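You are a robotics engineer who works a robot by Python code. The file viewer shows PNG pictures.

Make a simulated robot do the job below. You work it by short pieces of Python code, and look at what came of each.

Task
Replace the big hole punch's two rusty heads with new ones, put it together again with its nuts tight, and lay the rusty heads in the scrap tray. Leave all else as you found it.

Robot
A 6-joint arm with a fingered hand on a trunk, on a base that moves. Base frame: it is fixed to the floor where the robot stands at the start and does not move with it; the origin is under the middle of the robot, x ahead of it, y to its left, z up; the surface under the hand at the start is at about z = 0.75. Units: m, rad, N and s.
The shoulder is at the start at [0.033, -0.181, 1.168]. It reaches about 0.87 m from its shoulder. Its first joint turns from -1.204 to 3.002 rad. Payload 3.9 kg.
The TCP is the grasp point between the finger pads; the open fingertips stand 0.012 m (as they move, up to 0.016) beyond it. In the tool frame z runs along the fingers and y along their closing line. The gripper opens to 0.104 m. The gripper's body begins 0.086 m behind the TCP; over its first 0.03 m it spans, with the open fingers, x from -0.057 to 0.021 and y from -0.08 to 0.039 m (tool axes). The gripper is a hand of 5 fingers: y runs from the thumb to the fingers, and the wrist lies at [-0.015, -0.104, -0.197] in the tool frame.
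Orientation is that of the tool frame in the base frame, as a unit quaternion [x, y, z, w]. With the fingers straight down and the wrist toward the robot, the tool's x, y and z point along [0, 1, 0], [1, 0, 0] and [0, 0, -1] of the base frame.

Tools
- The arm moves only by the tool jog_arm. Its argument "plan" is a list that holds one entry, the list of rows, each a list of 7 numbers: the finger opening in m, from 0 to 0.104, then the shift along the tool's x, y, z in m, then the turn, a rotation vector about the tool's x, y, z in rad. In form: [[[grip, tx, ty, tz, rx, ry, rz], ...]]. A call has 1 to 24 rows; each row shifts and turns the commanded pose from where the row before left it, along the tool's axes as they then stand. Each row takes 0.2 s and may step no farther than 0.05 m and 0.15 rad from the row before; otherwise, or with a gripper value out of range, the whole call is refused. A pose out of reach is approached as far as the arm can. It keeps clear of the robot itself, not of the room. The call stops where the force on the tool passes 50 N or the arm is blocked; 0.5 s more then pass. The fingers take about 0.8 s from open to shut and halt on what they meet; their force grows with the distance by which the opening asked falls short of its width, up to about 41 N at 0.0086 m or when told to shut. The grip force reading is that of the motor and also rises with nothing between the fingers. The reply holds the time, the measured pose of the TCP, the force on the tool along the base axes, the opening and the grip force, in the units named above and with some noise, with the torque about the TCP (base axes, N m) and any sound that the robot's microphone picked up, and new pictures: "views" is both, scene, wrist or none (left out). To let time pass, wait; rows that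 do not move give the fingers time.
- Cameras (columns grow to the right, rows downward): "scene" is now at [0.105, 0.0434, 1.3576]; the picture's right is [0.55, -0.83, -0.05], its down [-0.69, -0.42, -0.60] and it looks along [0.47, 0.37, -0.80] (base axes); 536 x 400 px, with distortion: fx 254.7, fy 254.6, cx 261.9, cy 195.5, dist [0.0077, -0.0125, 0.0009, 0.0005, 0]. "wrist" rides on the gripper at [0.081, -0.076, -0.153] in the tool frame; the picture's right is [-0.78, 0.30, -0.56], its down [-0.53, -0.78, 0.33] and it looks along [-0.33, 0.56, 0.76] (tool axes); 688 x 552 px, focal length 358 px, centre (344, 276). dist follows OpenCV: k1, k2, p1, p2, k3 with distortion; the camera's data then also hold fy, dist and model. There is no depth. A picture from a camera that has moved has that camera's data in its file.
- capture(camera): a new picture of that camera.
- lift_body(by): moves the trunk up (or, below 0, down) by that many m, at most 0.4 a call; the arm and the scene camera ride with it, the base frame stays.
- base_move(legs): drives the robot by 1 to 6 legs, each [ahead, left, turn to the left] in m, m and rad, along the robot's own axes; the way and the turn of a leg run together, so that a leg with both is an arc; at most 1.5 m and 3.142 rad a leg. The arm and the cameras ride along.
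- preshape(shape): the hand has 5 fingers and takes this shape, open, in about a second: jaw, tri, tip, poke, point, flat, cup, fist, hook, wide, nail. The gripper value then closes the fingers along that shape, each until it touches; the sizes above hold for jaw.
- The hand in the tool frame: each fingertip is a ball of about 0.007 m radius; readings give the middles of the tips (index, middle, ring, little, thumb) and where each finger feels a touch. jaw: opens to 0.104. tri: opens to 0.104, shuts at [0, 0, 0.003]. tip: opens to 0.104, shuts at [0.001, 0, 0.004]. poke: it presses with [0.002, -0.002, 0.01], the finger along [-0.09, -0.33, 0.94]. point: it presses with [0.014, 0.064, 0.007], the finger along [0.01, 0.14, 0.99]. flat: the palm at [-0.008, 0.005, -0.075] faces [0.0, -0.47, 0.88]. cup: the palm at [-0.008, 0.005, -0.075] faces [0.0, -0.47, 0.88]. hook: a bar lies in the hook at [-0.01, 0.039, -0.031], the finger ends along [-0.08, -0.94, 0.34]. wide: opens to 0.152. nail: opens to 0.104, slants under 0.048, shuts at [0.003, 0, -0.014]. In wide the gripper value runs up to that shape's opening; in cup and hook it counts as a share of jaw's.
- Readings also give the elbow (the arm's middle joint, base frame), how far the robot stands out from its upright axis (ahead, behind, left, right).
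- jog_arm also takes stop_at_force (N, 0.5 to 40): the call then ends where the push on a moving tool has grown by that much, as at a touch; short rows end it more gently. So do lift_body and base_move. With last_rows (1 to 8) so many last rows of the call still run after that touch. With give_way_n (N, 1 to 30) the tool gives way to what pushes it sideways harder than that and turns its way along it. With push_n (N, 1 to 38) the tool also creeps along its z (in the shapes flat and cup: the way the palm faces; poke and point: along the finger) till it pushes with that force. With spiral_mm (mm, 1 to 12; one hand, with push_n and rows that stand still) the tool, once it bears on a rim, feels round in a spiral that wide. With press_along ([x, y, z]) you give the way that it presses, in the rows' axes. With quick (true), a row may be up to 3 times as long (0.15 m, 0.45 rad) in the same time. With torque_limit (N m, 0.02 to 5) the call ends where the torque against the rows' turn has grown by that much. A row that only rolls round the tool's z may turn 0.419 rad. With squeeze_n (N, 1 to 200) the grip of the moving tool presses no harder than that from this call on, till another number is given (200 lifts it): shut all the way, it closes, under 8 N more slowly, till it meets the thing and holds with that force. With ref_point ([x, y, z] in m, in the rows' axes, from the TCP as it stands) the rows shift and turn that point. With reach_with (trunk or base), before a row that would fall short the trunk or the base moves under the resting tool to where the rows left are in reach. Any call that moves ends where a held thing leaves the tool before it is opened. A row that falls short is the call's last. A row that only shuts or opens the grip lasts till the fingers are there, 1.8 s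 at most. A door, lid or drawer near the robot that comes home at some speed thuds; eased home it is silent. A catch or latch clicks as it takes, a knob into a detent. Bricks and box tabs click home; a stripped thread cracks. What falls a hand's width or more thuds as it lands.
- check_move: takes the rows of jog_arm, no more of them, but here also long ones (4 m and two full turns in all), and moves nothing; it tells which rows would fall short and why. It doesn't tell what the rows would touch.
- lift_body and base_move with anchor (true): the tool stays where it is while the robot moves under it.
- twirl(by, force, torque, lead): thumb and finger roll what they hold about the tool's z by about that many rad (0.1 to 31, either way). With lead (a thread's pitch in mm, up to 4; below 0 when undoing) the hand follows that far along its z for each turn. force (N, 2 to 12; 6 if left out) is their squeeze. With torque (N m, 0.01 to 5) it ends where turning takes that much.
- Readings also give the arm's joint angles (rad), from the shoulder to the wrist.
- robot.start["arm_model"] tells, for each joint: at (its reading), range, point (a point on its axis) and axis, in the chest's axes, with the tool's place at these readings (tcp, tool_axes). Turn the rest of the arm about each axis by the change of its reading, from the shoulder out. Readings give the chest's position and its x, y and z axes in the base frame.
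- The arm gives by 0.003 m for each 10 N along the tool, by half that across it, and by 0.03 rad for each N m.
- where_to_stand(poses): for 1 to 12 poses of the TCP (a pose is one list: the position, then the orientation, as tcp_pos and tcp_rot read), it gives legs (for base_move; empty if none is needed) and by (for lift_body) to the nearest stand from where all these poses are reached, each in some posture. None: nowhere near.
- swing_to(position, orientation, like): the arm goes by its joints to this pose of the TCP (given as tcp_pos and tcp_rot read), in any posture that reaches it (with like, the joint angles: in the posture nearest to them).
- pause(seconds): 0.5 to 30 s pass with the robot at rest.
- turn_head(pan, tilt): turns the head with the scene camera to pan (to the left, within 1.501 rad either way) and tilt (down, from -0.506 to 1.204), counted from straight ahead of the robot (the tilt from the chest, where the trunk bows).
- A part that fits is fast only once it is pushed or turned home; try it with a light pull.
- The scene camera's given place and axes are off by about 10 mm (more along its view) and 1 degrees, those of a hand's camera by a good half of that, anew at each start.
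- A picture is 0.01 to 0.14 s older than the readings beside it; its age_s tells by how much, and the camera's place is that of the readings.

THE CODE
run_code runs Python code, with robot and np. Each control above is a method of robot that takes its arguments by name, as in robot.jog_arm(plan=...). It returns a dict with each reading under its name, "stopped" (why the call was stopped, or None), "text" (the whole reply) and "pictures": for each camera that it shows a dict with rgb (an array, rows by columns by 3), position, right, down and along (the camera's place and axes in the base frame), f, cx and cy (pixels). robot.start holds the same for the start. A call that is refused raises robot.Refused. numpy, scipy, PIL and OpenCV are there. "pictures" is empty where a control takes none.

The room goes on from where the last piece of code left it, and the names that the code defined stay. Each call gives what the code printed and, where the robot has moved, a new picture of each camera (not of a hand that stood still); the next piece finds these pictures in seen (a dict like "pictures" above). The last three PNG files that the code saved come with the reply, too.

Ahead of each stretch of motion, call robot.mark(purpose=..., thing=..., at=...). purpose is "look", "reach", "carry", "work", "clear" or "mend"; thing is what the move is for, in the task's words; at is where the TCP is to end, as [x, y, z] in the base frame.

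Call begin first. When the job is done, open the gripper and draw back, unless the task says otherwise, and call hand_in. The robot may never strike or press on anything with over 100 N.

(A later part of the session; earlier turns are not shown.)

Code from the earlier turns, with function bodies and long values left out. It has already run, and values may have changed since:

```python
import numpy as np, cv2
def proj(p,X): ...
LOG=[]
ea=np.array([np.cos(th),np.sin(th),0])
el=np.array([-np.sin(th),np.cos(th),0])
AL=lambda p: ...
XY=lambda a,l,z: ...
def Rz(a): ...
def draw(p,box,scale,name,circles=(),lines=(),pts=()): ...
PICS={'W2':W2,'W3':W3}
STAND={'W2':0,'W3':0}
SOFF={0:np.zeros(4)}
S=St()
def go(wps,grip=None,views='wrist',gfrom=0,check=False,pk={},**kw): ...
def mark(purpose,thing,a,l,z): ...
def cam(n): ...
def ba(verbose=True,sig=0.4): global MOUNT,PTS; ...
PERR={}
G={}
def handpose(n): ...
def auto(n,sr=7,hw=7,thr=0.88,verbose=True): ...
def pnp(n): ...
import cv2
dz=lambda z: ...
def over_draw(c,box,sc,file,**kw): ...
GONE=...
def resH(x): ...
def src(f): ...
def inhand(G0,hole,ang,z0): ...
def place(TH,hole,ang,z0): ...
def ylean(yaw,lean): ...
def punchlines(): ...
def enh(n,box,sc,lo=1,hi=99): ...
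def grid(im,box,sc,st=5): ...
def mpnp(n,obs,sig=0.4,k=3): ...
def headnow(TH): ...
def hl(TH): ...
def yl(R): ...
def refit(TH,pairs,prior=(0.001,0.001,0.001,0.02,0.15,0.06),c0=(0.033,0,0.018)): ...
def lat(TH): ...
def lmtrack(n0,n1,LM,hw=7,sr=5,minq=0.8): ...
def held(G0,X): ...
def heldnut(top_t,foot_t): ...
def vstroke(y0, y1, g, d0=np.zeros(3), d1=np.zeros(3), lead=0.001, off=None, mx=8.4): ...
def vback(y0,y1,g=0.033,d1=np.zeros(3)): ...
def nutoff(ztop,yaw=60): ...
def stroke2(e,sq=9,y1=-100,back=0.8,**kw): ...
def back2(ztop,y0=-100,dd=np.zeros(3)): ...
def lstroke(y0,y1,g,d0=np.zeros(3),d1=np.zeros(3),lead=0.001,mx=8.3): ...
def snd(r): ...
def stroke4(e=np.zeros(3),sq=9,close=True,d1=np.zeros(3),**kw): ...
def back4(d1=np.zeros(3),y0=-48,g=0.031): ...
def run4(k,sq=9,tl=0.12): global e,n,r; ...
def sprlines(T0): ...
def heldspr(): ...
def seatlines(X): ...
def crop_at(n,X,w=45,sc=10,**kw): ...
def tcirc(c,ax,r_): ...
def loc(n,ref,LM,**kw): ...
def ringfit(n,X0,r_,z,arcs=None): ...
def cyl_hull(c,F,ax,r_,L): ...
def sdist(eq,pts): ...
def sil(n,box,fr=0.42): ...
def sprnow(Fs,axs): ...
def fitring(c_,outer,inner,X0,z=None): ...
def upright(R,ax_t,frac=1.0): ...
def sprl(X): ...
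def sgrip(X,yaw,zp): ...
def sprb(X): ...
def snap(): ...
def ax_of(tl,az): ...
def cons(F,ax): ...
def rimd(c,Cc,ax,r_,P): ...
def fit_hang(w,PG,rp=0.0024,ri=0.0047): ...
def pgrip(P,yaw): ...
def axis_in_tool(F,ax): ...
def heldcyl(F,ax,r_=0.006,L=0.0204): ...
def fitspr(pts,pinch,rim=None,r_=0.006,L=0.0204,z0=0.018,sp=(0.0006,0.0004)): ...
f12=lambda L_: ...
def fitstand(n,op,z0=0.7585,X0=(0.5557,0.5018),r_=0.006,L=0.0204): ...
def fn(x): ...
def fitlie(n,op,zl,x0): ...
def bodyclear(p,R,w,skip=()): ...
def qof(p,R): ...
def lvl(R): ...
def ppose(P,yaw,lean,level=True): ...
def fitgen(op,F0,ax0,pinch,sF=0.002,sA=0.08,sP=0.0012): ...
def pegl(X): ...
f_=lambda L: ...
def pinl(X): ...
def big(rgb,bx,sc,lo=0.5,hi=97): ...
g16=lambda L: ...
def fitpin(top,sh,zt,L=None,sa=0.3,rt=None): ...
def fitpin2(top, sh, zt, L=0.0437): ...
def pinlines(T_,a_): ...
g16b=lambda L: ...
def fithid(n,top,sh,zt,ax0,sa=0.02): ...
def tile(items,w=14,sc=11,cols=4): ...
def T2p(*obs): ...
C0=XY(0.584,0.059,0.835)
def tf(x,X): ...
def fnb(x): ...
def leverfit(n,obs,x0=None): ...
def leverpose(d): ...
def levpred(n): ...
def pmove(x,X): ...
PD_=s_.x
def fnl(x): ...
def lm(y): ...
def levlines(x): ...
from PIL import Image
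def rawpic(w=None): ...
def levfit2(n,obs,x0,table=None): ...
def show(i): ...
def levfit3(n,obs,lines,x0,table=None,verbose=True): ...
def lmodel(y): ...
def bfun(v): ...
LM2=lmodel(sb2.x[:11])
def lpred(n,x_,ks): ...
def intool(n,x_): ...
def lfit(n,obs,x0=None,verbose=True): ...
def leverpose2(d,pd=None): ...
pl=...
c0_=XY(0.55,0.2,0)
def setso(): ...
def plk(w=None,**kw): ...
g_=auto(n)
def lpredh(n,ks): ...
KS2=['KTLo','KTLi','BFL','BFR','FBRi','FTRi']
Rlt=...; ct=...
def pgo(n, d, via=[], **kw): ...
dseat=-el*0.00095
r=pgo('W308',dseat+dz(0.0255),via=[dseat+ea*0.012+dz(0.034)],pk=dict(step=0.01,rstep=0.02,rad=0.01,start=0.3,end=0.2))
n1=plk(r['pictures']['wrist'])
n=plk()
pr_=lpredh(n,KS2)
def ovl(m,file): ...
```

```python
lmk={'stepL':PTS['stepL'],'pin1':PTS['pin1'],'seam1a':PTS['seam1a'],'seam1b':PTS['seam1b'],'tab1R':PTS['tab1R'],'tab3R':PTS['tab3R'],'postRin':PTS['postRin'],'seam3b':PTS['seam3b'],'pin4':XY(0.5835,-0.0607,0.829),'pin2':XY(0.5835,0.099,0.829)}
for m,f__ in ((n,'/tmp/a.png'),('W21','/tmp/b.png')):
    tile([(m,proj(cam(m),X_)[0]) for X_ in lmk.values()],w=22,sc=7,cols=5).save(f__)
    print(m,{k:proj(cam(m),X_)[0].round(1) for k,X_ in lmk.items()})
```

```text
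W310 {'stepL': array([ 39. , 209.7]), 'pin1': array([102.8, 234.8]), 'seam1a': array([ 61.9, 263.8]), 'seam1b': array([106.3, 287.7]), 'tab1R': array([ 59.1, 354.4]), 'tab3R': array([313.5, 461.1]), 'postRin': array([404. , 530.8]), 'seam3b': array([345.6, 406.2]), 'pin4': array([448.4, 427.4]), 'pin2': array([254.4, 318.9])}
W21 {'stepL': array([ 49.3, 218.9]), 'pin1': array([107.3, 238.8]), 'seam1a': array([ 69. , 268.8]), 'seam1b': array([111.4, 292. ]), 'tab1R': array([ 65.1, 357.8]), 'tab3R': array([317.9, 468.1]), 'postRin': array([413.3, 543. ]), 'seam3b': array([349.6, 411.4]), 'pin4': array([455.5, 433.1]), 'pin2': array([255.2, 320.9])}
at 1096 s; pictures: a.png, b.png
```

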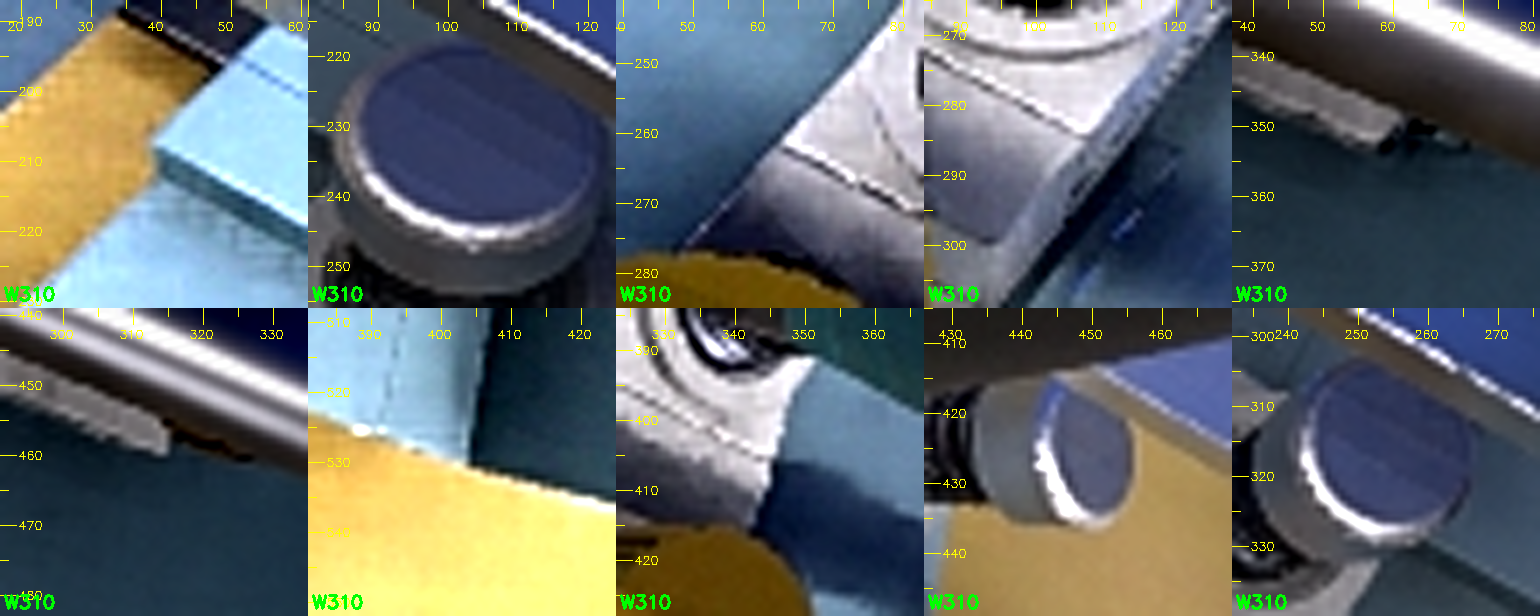

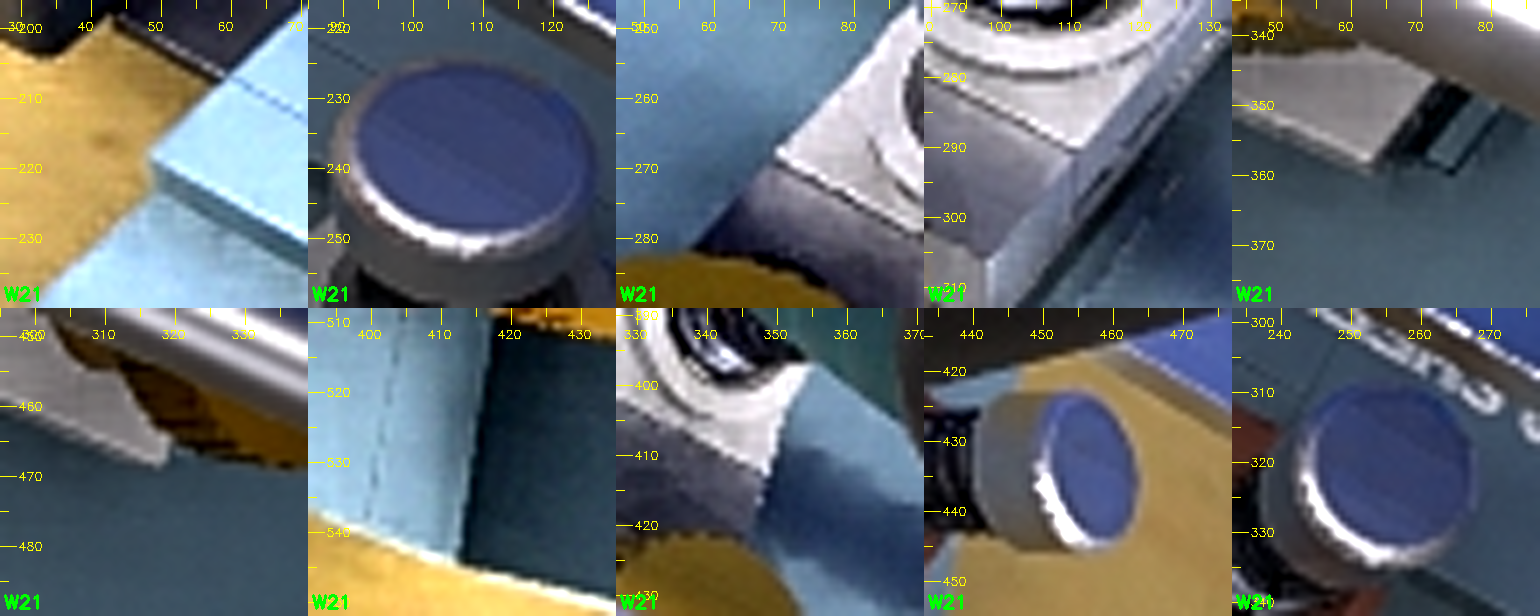

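```python
o310={'stepL':(38.7,208.6),'pin1':(104.2,231),'seam1a':(63.3,261.5),'seam1b':(107.2,284.7),'tab1R':(59,353.5),'tab3R':(314.5,460),'postRin':(403.7,530.3),'seam3b':(345.5,405.5)}
o21={'stepL':(48.7,218.5),'pin1':(108.2,236.6),'seam1a':(69,267.7),'seam1b':(111.2,290.6),'tab1R':(63.5,359),'tab3R':(318.5,468.5),'postRin':(412.7,544.7),'seam3b':(348.7,412.5)}
for m,o_ in (('W21',o21),('W310',o310)): mpnp(m,[(PTS[k],uv) for k,uv in o_.items()],sig=0.6,k=2);print(np.round(AL(PERR[m][:3])*1000,1),np.round(AL(PERR[m][3:])*1000,1))
xl2,ct,Rlt=lfit('W310',{'KTLo':(40.3,140.2),'KTLi':(51.5,147.2),'BFL':(38.3,172),'BFR':(511.3,449.3),'FBRi':(494.2,540.5),'FTRi':(519,547.8)})
for k in ('AEL','AER','FBLo','FBRo'): print(k,AL(tf(xl2,LM2[k])))
p_,R_=handpose('W21')
tile([(m,uv) for m in ('W21','W20') for uv in [(45,138),(38,166),(522,452),(510,546),(526,535)]],w=14,sc=10,cols=5).save('/tmp/a.png')
```

```text
res [[0.3, -0.5], [-0.5, 1.0], [-0.3, 0.1], [-0.1, 0.7], [0.6, -1.7], [-0.9, 0.4], [0.2, -0.2], [0.7, -0.5]] hand [0.5851 0.0597 0.8637] yaw 0.12 tilt [0.0089 0.0032]
[ 0.5 -0.7 -0.9] [-3.  -5.4  2.2]
res [[0.8, -1.0], [-0.3, 1.4], [-0.8, 0.1], [-0.2, 1.0], [0.4, -1.0], [-0.6, 0.2], [0.4, -0.1], [0.5, -0.3]] hand [0.5844 0.0598 0.8635] yaw -1.18 tilt [-0.0212 -0.0427]
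[-0.8 -0.  -0.6] [-2.6 -2.7  1.4]
res [ 0.4  0.2  0.3  0.1 -0.7 -0.3  0.1 -0.1 -0.2 -0.2  0.1  0.2]
centre [0.5845 0.0578 0.8609] rot [ 0.1  -0.35  0.11] sd [0.2 0.7 0.6] [0.43 0.29 0.18] bar top in tool [-1.   0.2  0.6]
AEL [0.5344 0.214  0.862 ]
AER [ 0.535  -0.0966  0.8615]
FBLo [0.5255 0.2041 0.8543]
FBRo [ 0.5261 -0.0867  0.8538]
at 1096 s; pictures: a.png
```

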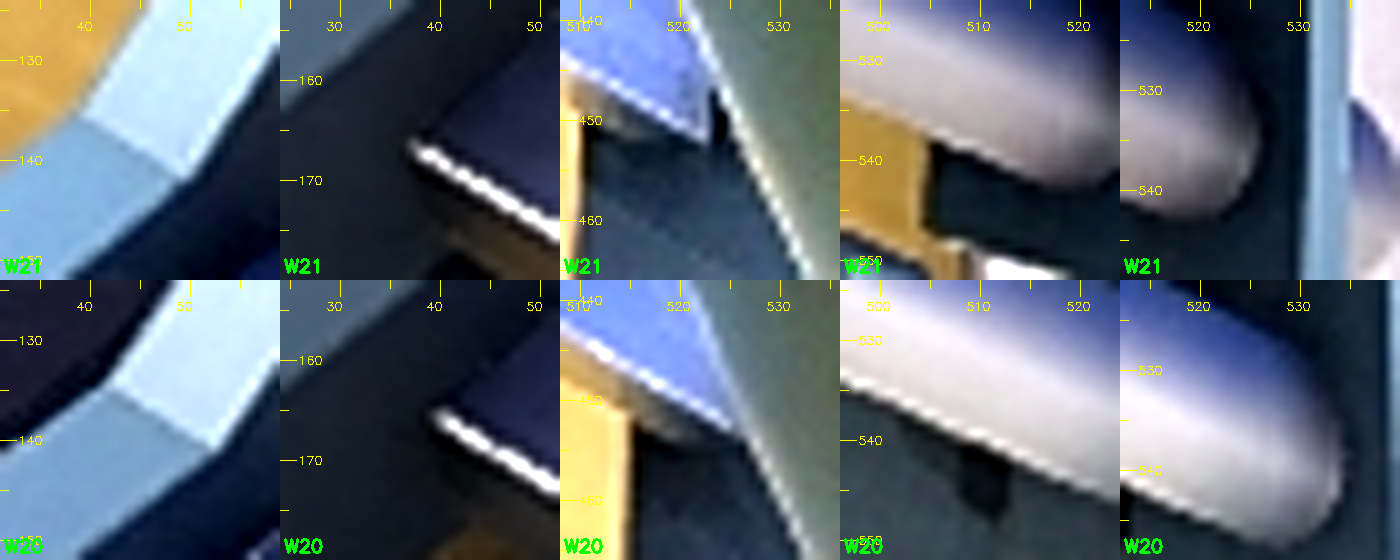

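```python
mark('carry','lever',*AL(leverpose2(dseat)[0]))
r=pgo('W310',dseat+dz(0.0105),pk=dict(step=0.004,rstep=0.02,rad=0.01,start=0.4,end=0.4),stop_at_force=3.5)
n1=plk(r['pictures']['wrist']);n=plk();print(n1,n,r['fingertips'])
pr_=lpredh(n,KS2);print(pr_)
tile([(m,pr_[k]) for m in (n1,n) for k in KS2],w=11,sc=12,cols=6).save('/tmp/a.png')
over_draw(cam(n),(380,380,600,552),6,'/tmp/b.png',lines=[])
```

```text
target [0.5839 0.0601 0.848 ] [-0.0273 -0.0444 -0.9986] from [0.5844 0.0598 0.8635]
t 1097.8 stop stopped in row 5: the force on the tool changed by as much as was asked; the commanded pose now lies on the row's line, as far along as the tool got | al [0.5788 0.047  0.8545] d [ 0.6  0.1 -0.4] yaw -4.7 tilt [-0.03  -0.046] F [-0.5 -0.4 -0.3] T [ 0.02  0.   -0.02] w 0.004 gf 20.1 q [0.236, 0.829, 0.0, 1.529, 0.616, -1.147, 0.267]
   > stopped in row 5: the force on the tool changed by as much as was asked; the commanded pose now lies on the row's line, as far along as the tool got
auto W311 4 of 5 rms 0.42 perr [-0.1  0.5 -0.9] [ 0.2 -0.2  0.5] hand [0.584  0.0601 0.8532] tilt [-0.0269 -0.046 ] yaw -1.76
auto W312 3 of 5 rms 0.40 perr [ 0.   0.5 -0.9] [ 0.2 -0.1  0.2] hand [0.5841 0.0601 0.8532] tilt [-0.027  -0.0461] yaw -1.78
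W311 W312 [[0.0093, 0.0059, 0.0018], [-0.0102, 0.0035, 0.0021], [-0.0261, -0.0044, -0.0663], [-0.0361, -0.0058, -0.0695], [-0.0002, 0.003, -0.0012]]
{'KTLo': array([ 40.6704, 140.4385]), 'KTLi': array([ 51.82  , 147.3294]), 'BFL': array([ 37.5727, 171.6608]), 'BFR': array([511.4422, 449.2223]), 'FBRi': array([494.0173, 540.3366]), 'FTRi': array([519.0886, 547.9636])}
at 1098 s; pictures: scene, wrist, a.png, b.png
```

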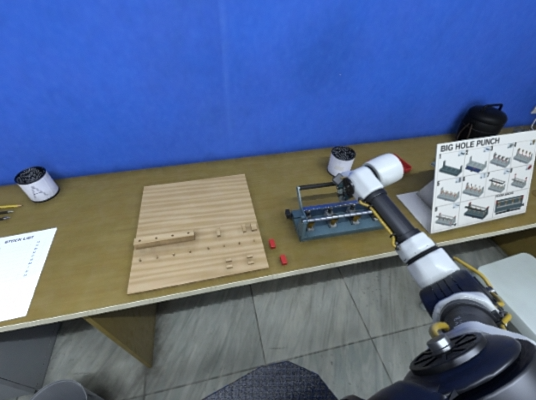

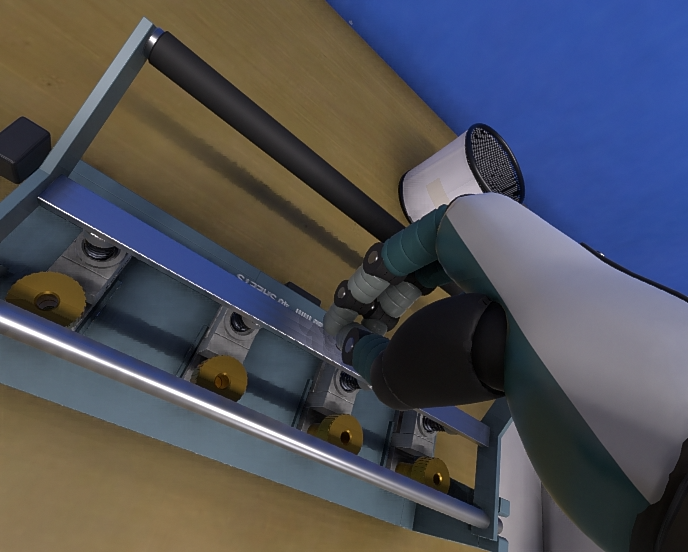

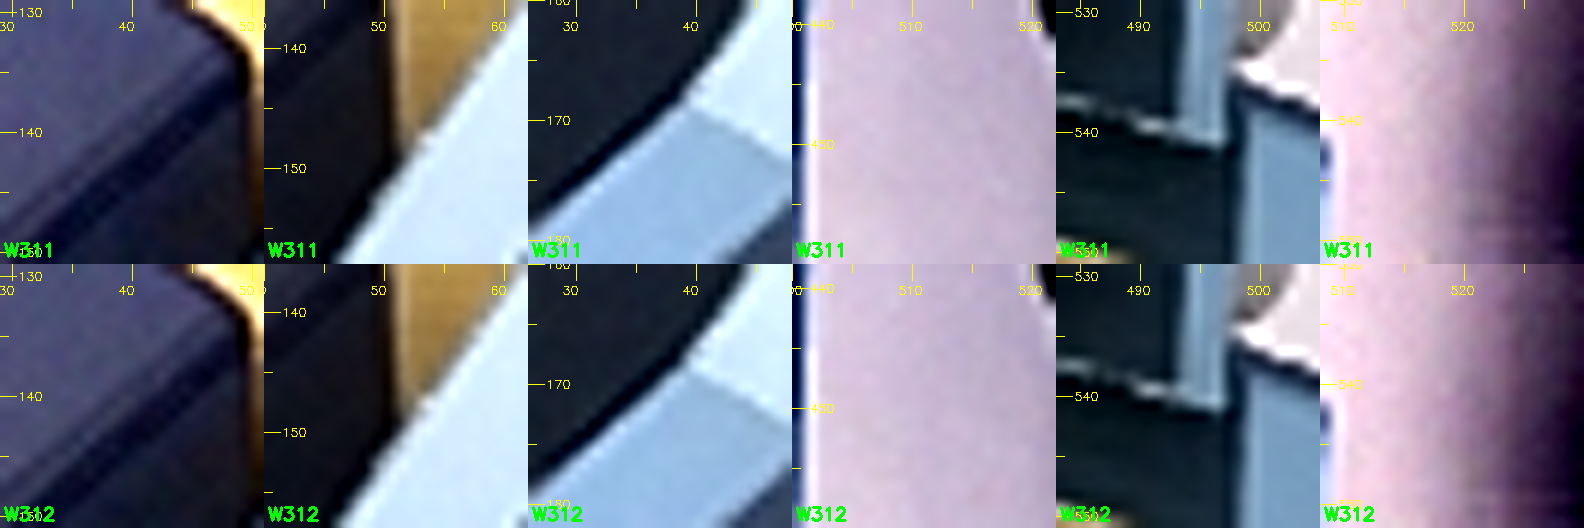

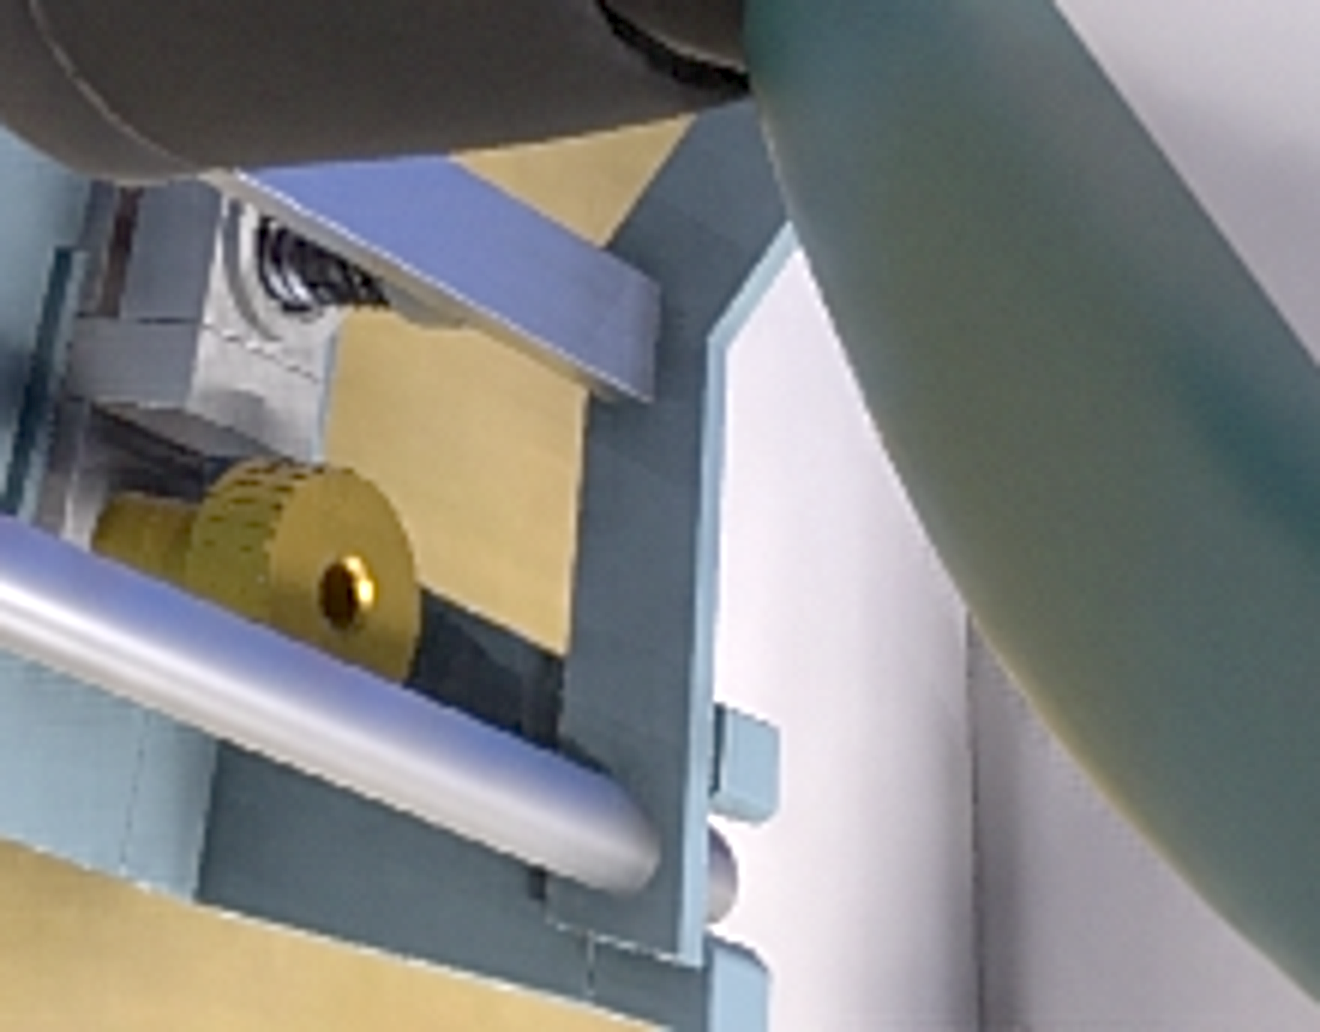

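```python
print(r['text'])
xs_=np.zeros(6);xs_[:3]=dseat
KS3=['KTLo','BFL','HTLo','BFR','KTRi','FTRi']
pr_=lpred(n,xs_,KS3);print(pr_)
tile([(n,pr_[k]) for k in KS3]+[(n,proj(cam(n),PTS[k])[0]) for k in ('nut1','nut3','seam1a','seam1b','postRin','seam3b')],w=13,sc=10,cols=6).save('/tmp/a.png')
ovl(n,'/tmp/b.png')
ps_=robot.capture(camera='scene')['pictures']['scene']
Image.fromarray(ps_['rgb'][165:255,270:410]).resize((1400,900),Image.LANCZOS).save('/tmp/c.png')
```

```text
clock: 1097.8
tcp_pos: [0.5508, 0.1859, 0.8541]
tcp_rot: [0.647, 0.762, -0.025, 0.01]
force: [-0.4, -0.5, -0.3]
ft_torque: [0.02, 0.01, -0.02]
grip_width: 0.004
grip_force: 20.1
shape: tri
fingertips: [[0.0093, 0.0059, 0.0018], [-0.0102, 0.0035, 0.0021], [-0.0261, -0.0044, -0.0663], [-0.0361, -0.0058, -0.0695], [-0.0002, 0.003, -0.0012]]
joint angles: [0.236, 0.829, 0.0, 1.529, 0.616, -1.147, 0.267]
elbow: [0.1443, 0.1225, 1.0156]
joints allow a turn about the tool's z of: [2.094, -1.222]
trunk travel left (down, up): [-0.334, 0.123]
robot x, y, heading: [-0.1257, 0.4615, 0.45]
stands out: [0.535, 0.32, 0.284, 0.607]
chest position: [-0.1407, 0.4503, 1.23]
chest axes: [[0.8992, 0.4355, -0.0423], [-0.4357, 0.9001, 0.0041], [0.0399, 0.0148, 0.9991]]
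head pan, tilt: [-0.449, 0.75]
stopped in row 5: the force on the tool changed by as much as was asked; the commanded pose now lies on the row's line, as far along as the tool got
{'KTLo': array([ 40.5699, 166.5441]), 'BFL': array([ 37.9052, 194.7409]), 'HTLo': array([144.8993,  11.8102]), 'BFR': array([489.842 , 445.9681]), 'KTRi': array([499.9482, 435.3716]), 'FTRi': array([494.2123, 538.5382])}
at 1098 s; pictures: a.png, b.png, c.png
```

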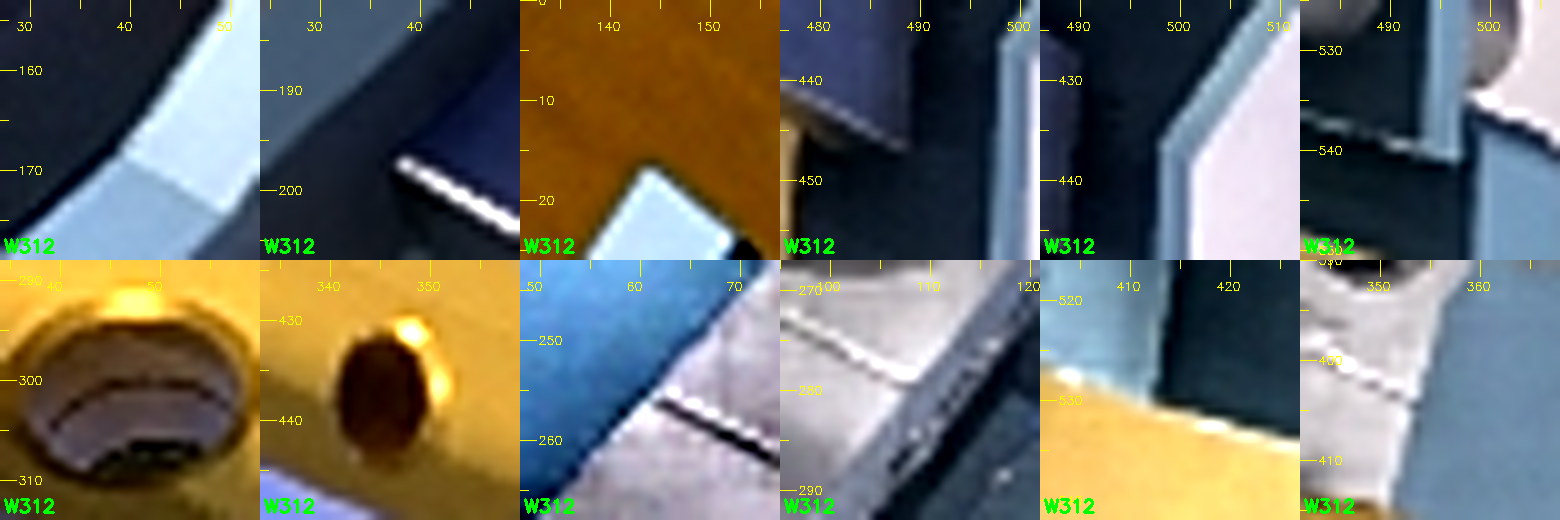

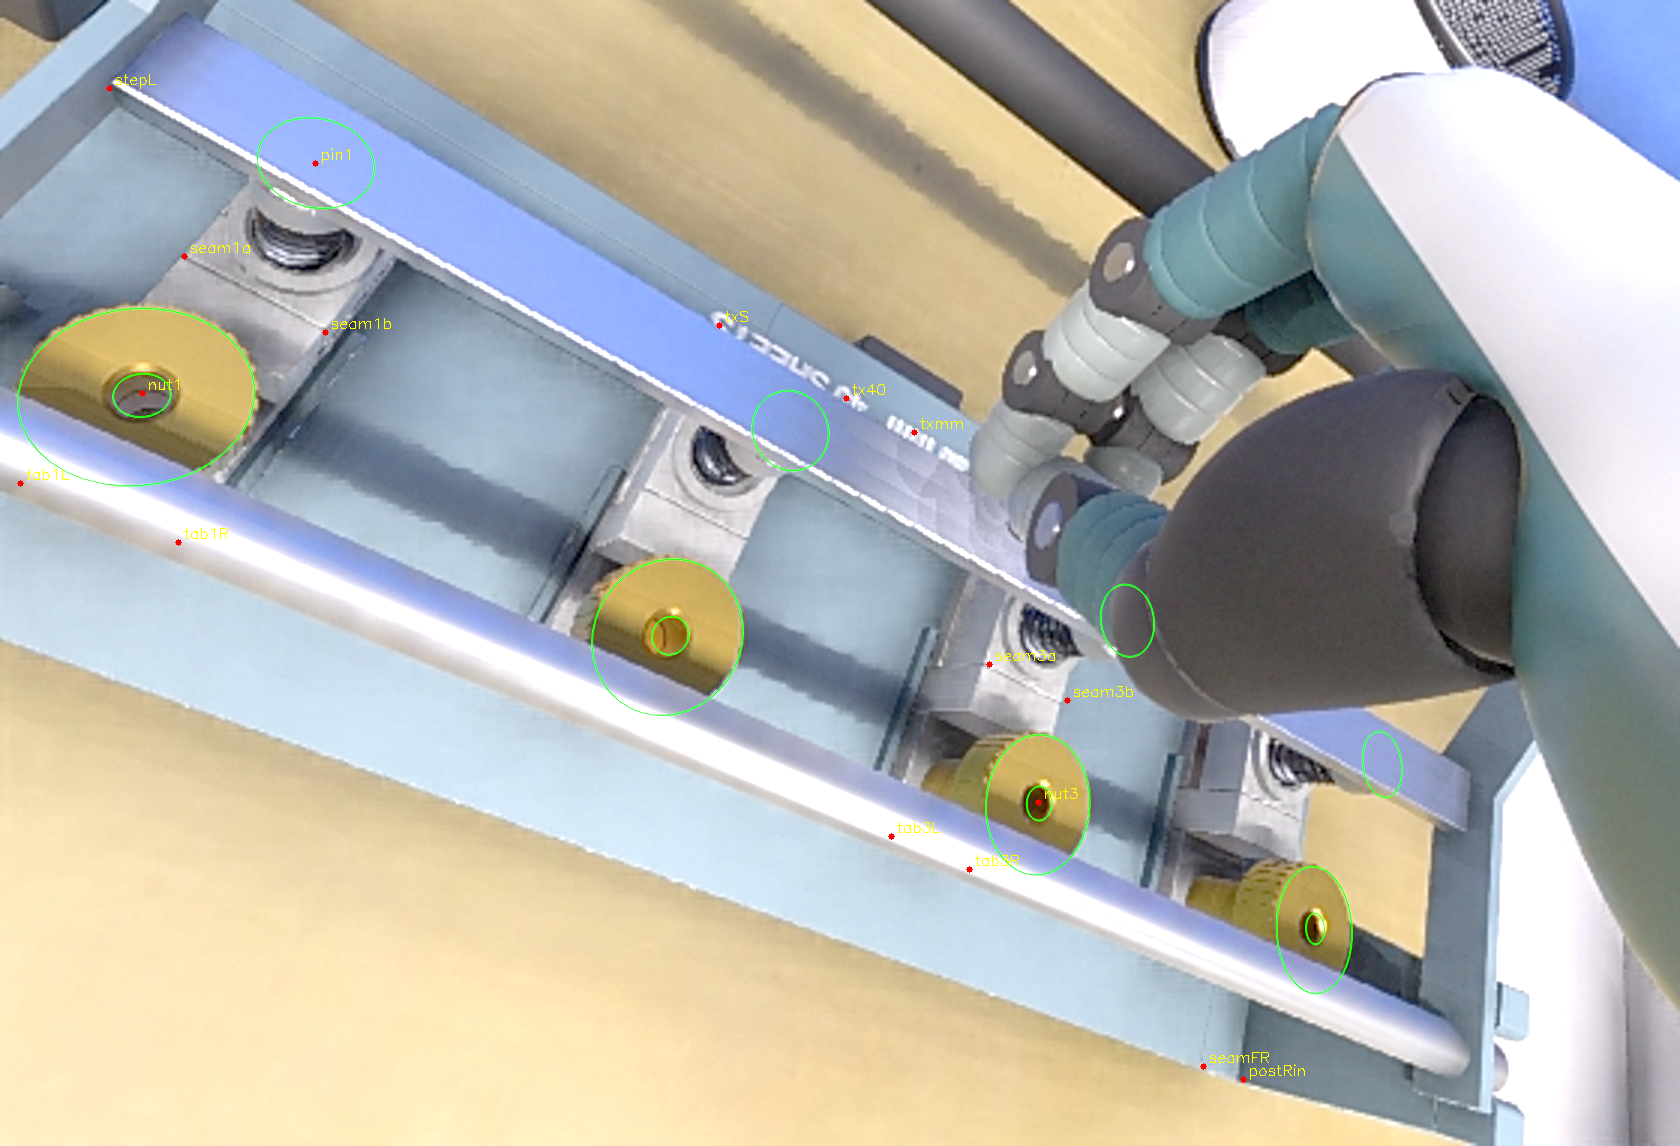

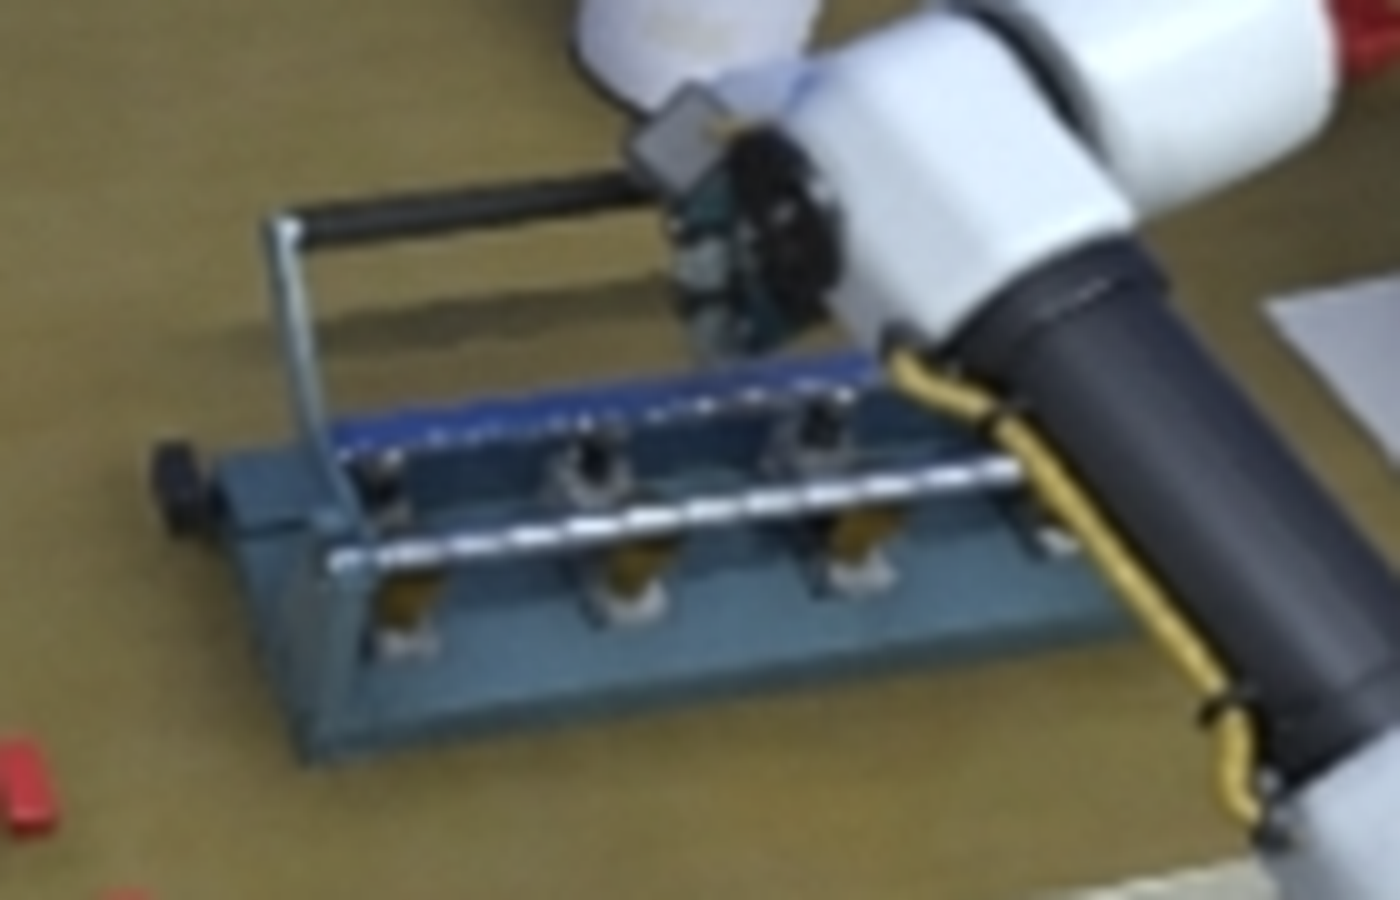

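```python
mpnp(n,[(PTS[k],uv) for k,uv in {'nut1':(47.3,301.5),'nut3':(345.8,437.5),'seam1a':(61.5,255.7),'seam1b':(107.8,279.7),'postRin':(412.2,530),'seam3b':(353.5,404)}.items()],sig=0.6,k=2)
xl3,_,_=lfit(n,{'KTLo':(39,168.3),'KTLi':(49.6,174.7),'BFL':(37,196.8),'HTLo':(143.8,16),'BFR':(488.7,447.2),'KTRi':(497.8,436),'FTRi':(493.2,540.2)})
for k in ('AEL','AER','FBLo','FBRo','BFL','BFR'): print(k,AL(tf(xl3,LM2[k])),AL(LM2[k]))
for i in range(0,23): show(i)
print({k:(AL(v[0]),yl(v[1])) for k,v in G.items() if 'cap' in k})
print([(k,[i for i in range(40) if LOG[i][1] is PICS[k].get('r')]) for k in ['W%d'%j for j in range(0,18)] if k in PICS])
```

```text
res [[-0.2, -0.4], [-1.2, 0.0], [-0.1, 0.0], [0.3, 1.3], [0.3, -0.0], [0.7, -0.4]] hand [0.5842 0.0601 0.8543] yaw -1.67 tilt [-0.0271 -0.0485]
res [ 0.4  0.3  0.  -0.1 -0.4 -0.2 -0.1 -0.  -0.5 -0.1  0.4  0.4  0.1 -0.3]
centre [0.5834 0.0582 0.8349] rot [-0.18  0.74  0.01] sd [0.1 0.1 0.1] [0.08 0.19 0.05] bar top in tool [ 0.  -0.3 17.4]
AEL [0.5335 0.2145 0.8362] [0.5341 0.2153 0.8361]
AER [ 0.5336 -0.096   0.8372] [ 0.5341 -0.0952  0.8361]
FBLo [0.5245 0.2046 0.8287] [0.5253 0.2055 0.8285]
FBRo [ 0.5246 -0.0862  0.8297] [ 0.5253 -0.0854  0.8285]
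BFL [0.5765 0.2011 0.8365] [0.5771 0.2019 0.837 ]
BFR [ 0.5766 -0.0826  0.8375] [ 0.5771 -0.0818  0.837 ]
0 4.0 jaw [ 0.3985 -0.3753  0.9389] yaw -14.0 tl [-0.  0.] F [ 0.1 -0.2  1.4] T [-0.01 -0.02  0.04] w 0.1038 gf 0.1 I [ 6.2 58.   2.2] M [-11.4  59.6   4. ] T [ -0.3 -60.    1.4] []
1 5.4 jaw [ 0.3982 -0.3769  0.9961] yaw -14.0 tl [0. 0.] F [-0.6 -0.2 -0.6] T [ 0.   -0.03 -0.01] w 0.1038 gf 0.1 I [ 6.2 58.   2.2] M [-11.4  59.6   4. ] T [ -0.3 -60.    1.4] []
2 8.5 jaw [0.6066 0.1277 0.9991] yaw 12.4 tl [-0.  0.] F [ 0.9 -0.2  1. ] T [-0.05  0.    0.01] w 0.1038 gf 0.0 I [ 6.2 58.   2.2] M [-11.4  59.6   4. ] T [ -0.3 -60.    1.4] []
3 13.2 jaw [0.5316 0.2097 0.9246] yaw 0.1 tl [-0.  0.] F [ 0.1 -0.8 -0.4] T [-0.01 -0.03  0.  ] w 0.1038 gf 0.0 I [ 6.2 58.   2.2] M [-11.4  59.6   4. ] T [ -0.3 -60.    1.4] []
4 14.1 tip [0.5314 0.2091 0.9252] yaw 0.1 tl [-0. -0.] F [ 0.   0.2 -0.6] T [ 0.04 -0.02 -0.02] w 0.1035 gf 0.1 I [ 0.4 57.8  2. ] M [ -8.9  -4.3 -42.2] T [ -0.3 -60.    1.4] []
5 14.1 tip [0.5314 0.2091 0.9252] yaw 0.1 tl [-0. -0.] F [ 0.   0.2 -0.6] T [ 0.04 -0.02 -0.02] w 0.1035 gf 0.1 I [ 0.4 57.8  2. ] M [ -8.9  -4.3 -42.2] T [ -0.3 -60.    1.4] []
6 15.2 tip [0.5364 0.2102 0.8785] yaw -0.7 tl [0.01 0.  ] F [-1.  -0.4 -0.2] T [ 0.01 -0.01 -0.02] w 0.043 gf 0.0 I [ 0.3 26.   3. ] M [ -9.3  -4.3 -48.1] T [ -0.3 -28.3   1.7] []
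7 16.8 tip [0.5355 0.2107 0.8523] yaw -0.2 tl [0. 0.] F [ 0.2  0.1 -0.1] T [0.01 0.01 0.02] w 0.0473 gf 0.1 I [-0.2 30.4  1.9] M [ -9.   -3.2 -46.7] T [  0.4 -30.9   3.5] []
8 17.7 tip [0.5351 0.2115 0.8544] yaw -0.1 tl [0. 0.] F [0.  0.2 0.2] T [ 0.   -0.04 -0.02] w 0.0362 gf 0.0 I [ 1.3 23.6  4.3] M [ -9.   -3.2 -46.7] T [ -0.4 -24.1   3.1] []
9 19.0 tip [0.5351 0.2114 0.8543] yaw -0.1 tl [0. 0.] F [ 0.1 -0.9 -0.2] T [-0.04  0.01  0.01] w 0.0233 gf 25.7 I [ 0.3 17.9  2.5] M [ -8.9  -3.8 -52.4] T [ -0.2 -20.2   3.4] ['touch: [[0.0003, 0.0138, 0.0029], -, -, -, [-0.0002, -0.0157, 0.003]]']
10 20.6 tip [0.5348 0.2117 0.8722] yaw -0.1 tl [0. 0.] F [-0.1 -0.4 -0.4] T [-0.   -0.01  0.01] w 0.0227 gf 24.9 I [ 0.3 17.9  2.5] M [ -8.6  -3.  -59.2] T [ -0.2 -20.2   3.4] ['touch: [[0.0, 0.014, 0.003], -, -, -, [0.0, -0.0163, 0.0033]]']
11 22.4 tip [0.5311 0.3031 0.7782] yaw -0.1 tl [-0.01 -0.  ] F [-0.2  0.1  0.8] T [-0.01  0.   -0.01] w 0.0226 gf 24.5 I [ 0.3 17.9  2.5] M [ -8.6  -3.  -59.2] T [ -0.2 -20.2   3.4] ['touch: [[-0.0004, 0.0143, 0.0034], -, -, -, [0.0003, -0.0157, 0.0029]]']
12 24.3 tip [0.5304 0.3016 0.7638] yaw -0.1 tl [ 0. -0.] F [-0.   1.   1.4] T [-0.   -0.02  0.  ] w 0.0226 gf 25.5 I [ 0.3 17.9  2.5] M [ -8.6  -3.  -59.2] T [  0.8 -20.8   3.9] ['touch: [[0.0014, 0.0143, 0.0034], -, -, -, [0.0008, -0.0156, 0.0026]]']
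13 25.7 tip [0.5296 0.301  0.763 ] yaw -0.1 tl [-0. -0.] F [ 0.3 -0.7  0.2] T [0.04 0.01 0.01] w 0.046 gf 0.1 I [ 0.6 30.6  3.7] M [ -9.3  -4.3 -46.6] T [ -0.3 -30.8   3. ] []
14 29.7 tip [ 0.5369 -0.0912  0.8746] yaw -0.1 tl [0.   0.01] F [ 0.9 -0.1  0.2] T [-0.02  0.04  0.01] w 0.046 gf 0.0 I [ 0.6 30.6  3.7] M [ -9.3  -4.3 -46.6] T [ -0.3 -30.8   3. ] []
15 31.0 tip [ 0.5336 -0.0931  0.854 ] yaw -0.1 tl [0. 0.] F [0.2 1.6 0.3] T [ 0.02 -0.    0.02] w 0.046 gf 0.1 I [ 0.6 30.6  3.7] M [ -9.3  -4.3 -46.6] T [ -0.3 -30.8   3. ] []
16 32.7 tip [ 0.534  -0.0939  0.8547] yaw -0.2 tl [ 0. -0.] F [ 0.2 -1.2  0.2] T [-0.03  0.01 -0.03] w 0.0215 gf 24.7 I [ 1.2 15.2  3.6] M [ -8.8  -3.6 -53.9] T [  0.  -18.8   1.2] ['touch: [[0.0004, 0.0137, 0.0038], -, -, -, [-0.0006, -0.016, 0.0013]]']
17 34.4 tip [ 0.5342 -0.0936  0.8729] yaw -0.1 tl [ 0. -0.] F [ 0.3 -1.   0.1] T [-0.01 -0.02  0.  ] w 0.0215 gf 24.9 I [ 1.2 15.2  3.6] M [ -8.9  -2.1 -59.3] T [  0.  -18.8   1.2] ['touch: [[0.0015, 0.0136, 0.0047], -, -, -, [0.0003, -0.0164, 0.0024]]']
18 38.5 tip [0.4628 0.2859 0.7739] yaw 0.4 tl [-0.  0.] F [ 0.4 -0.5  0.7] T [-0.02 -0.   -0.04] w 0.0215 gf 24.6 I [ 1.2 15.2  3.6] M [ -8.9  -2.1 -59.3] T [  2.3 -19.    1.4] ['touch: [[0.0004, 0.0149, 0.004], -, -, -, [0.0013, -0.016, 0.0019]]']
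19 40.3 tip [0.4654 0.2848 0.7636] yaw -0.1 tl [-0.  0.] F [-0.8  0.7  1.1] T [-0.    0.02  0.  ] w 0.0213 gf 24.8 I [ 1.2 15.2  3.6] M [ -8.9  -2.1 -59.3] T [  1.  -19.4   2.1] ['touch: [[0.0009, 0.0139, 0.0046], -, -, -, [0.0009, -0.016, 0.0017]]']
20 41.8 tip [0.4646 0.2841 0.763 ] yaw -0.1 tl [-0.  0.] F [-0.4 -0.3 -0.2] T [-0.03 -0.03  0.  ] w 0.0444 gf 0.2 I [-0.2 28.7  3.9] M [ -8.8  -4.3 -48.4] T [  0.3 -29.7   2.7] []
21 45.2 tip [0.5783 0.0606 0.9048] yaw -0.0 tl [ 0.01 -0.  ] F [ 0.3 -0.6 -0.3] T [-0.01 -0.02  0.  ] w 0.0444 gf 0.1 I [-0.2 28.7  3.9] M [ -8.8  -4.3 -48.4] T [  0.3 -29.7   2.7] []
22 46.1 tri [0.5782 0.0599 0.9043] yaw -0.1 tl [ 0. -0.] F [ 0.  -0.4 -0.2] T [-0.04 -0.   -0.05] w 0.1016 gf 0.0 I [ 7.7 54.7  3.5] M [-9.2 55.8  4.3] T [ -0.5 -59.1   2. ] []
{'capL': (array([0.535 , 0.2126, 0.8541]), (np.float64(-0.0), np.float64(-0.0))), 'capL_park': (array([0.5305, 0.3036, 0.7632]), (np.float64(-0.0), np.float64(0.2))), 'capR': (array([ 0.5351, -0.0936,  0.8548]), (np.float64(-0.2), np.float64(0.1))), 'capR_park': (array([0.4651, 0.2854, 0.7641]), (np.float64(-0.0), np.float64(-0.1)))}
[('W2', [2]), ('W3', [4, 5]), ('W4', [6]), ('W5', [7]), ('W6', [8]), ('W7', [9]), ('W8', [10]), ('W9', [11]), ('W10', [12]), ('W11', [13]), ('W12', [14]), ('W13', [16]), ('W14', [17]), ('W15', [19]), ('W16', [20]), ('W17', [22])]
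at 1098 s; pictures: none, as the robot has not moved
```

```python
def crops(ns,box,sc,file,cols=3,gam=0.7):
    ims=[]
    for m in ns:
        a_=np.array(Image.fromarray(PICS[m]['rgb']).crop(box).resize((int((box[2]-box[0])*sc),int((box[3]-box[1])*sc)),Image.LANCZOS))
        a_=np.clip((a_/255.)**gam*340,0,255).astype(np.uint8).copy();cv2.putText(a_,m,(5,20),0,0.7,(0,255,0),2);ims.append(a_)
    while len(ims)%cols: ims.append(ims[0]*0)
    Image.fromarray(np.vstack([np.hstack(ims[i:i+cols]) for i in range(0,len(ims),cols)])).save(file)
crops(['W4','W7','W8','W9','W10','W11'],(250,240,450,440),2.8,'/tmp/a.png')
crops(['W12','W13','W14','W15','W16','W3'],(250,240,450,440),2.8,'/tmp/b.png')
```

```text
at 1098 s; pictures: a.png, b.png
```

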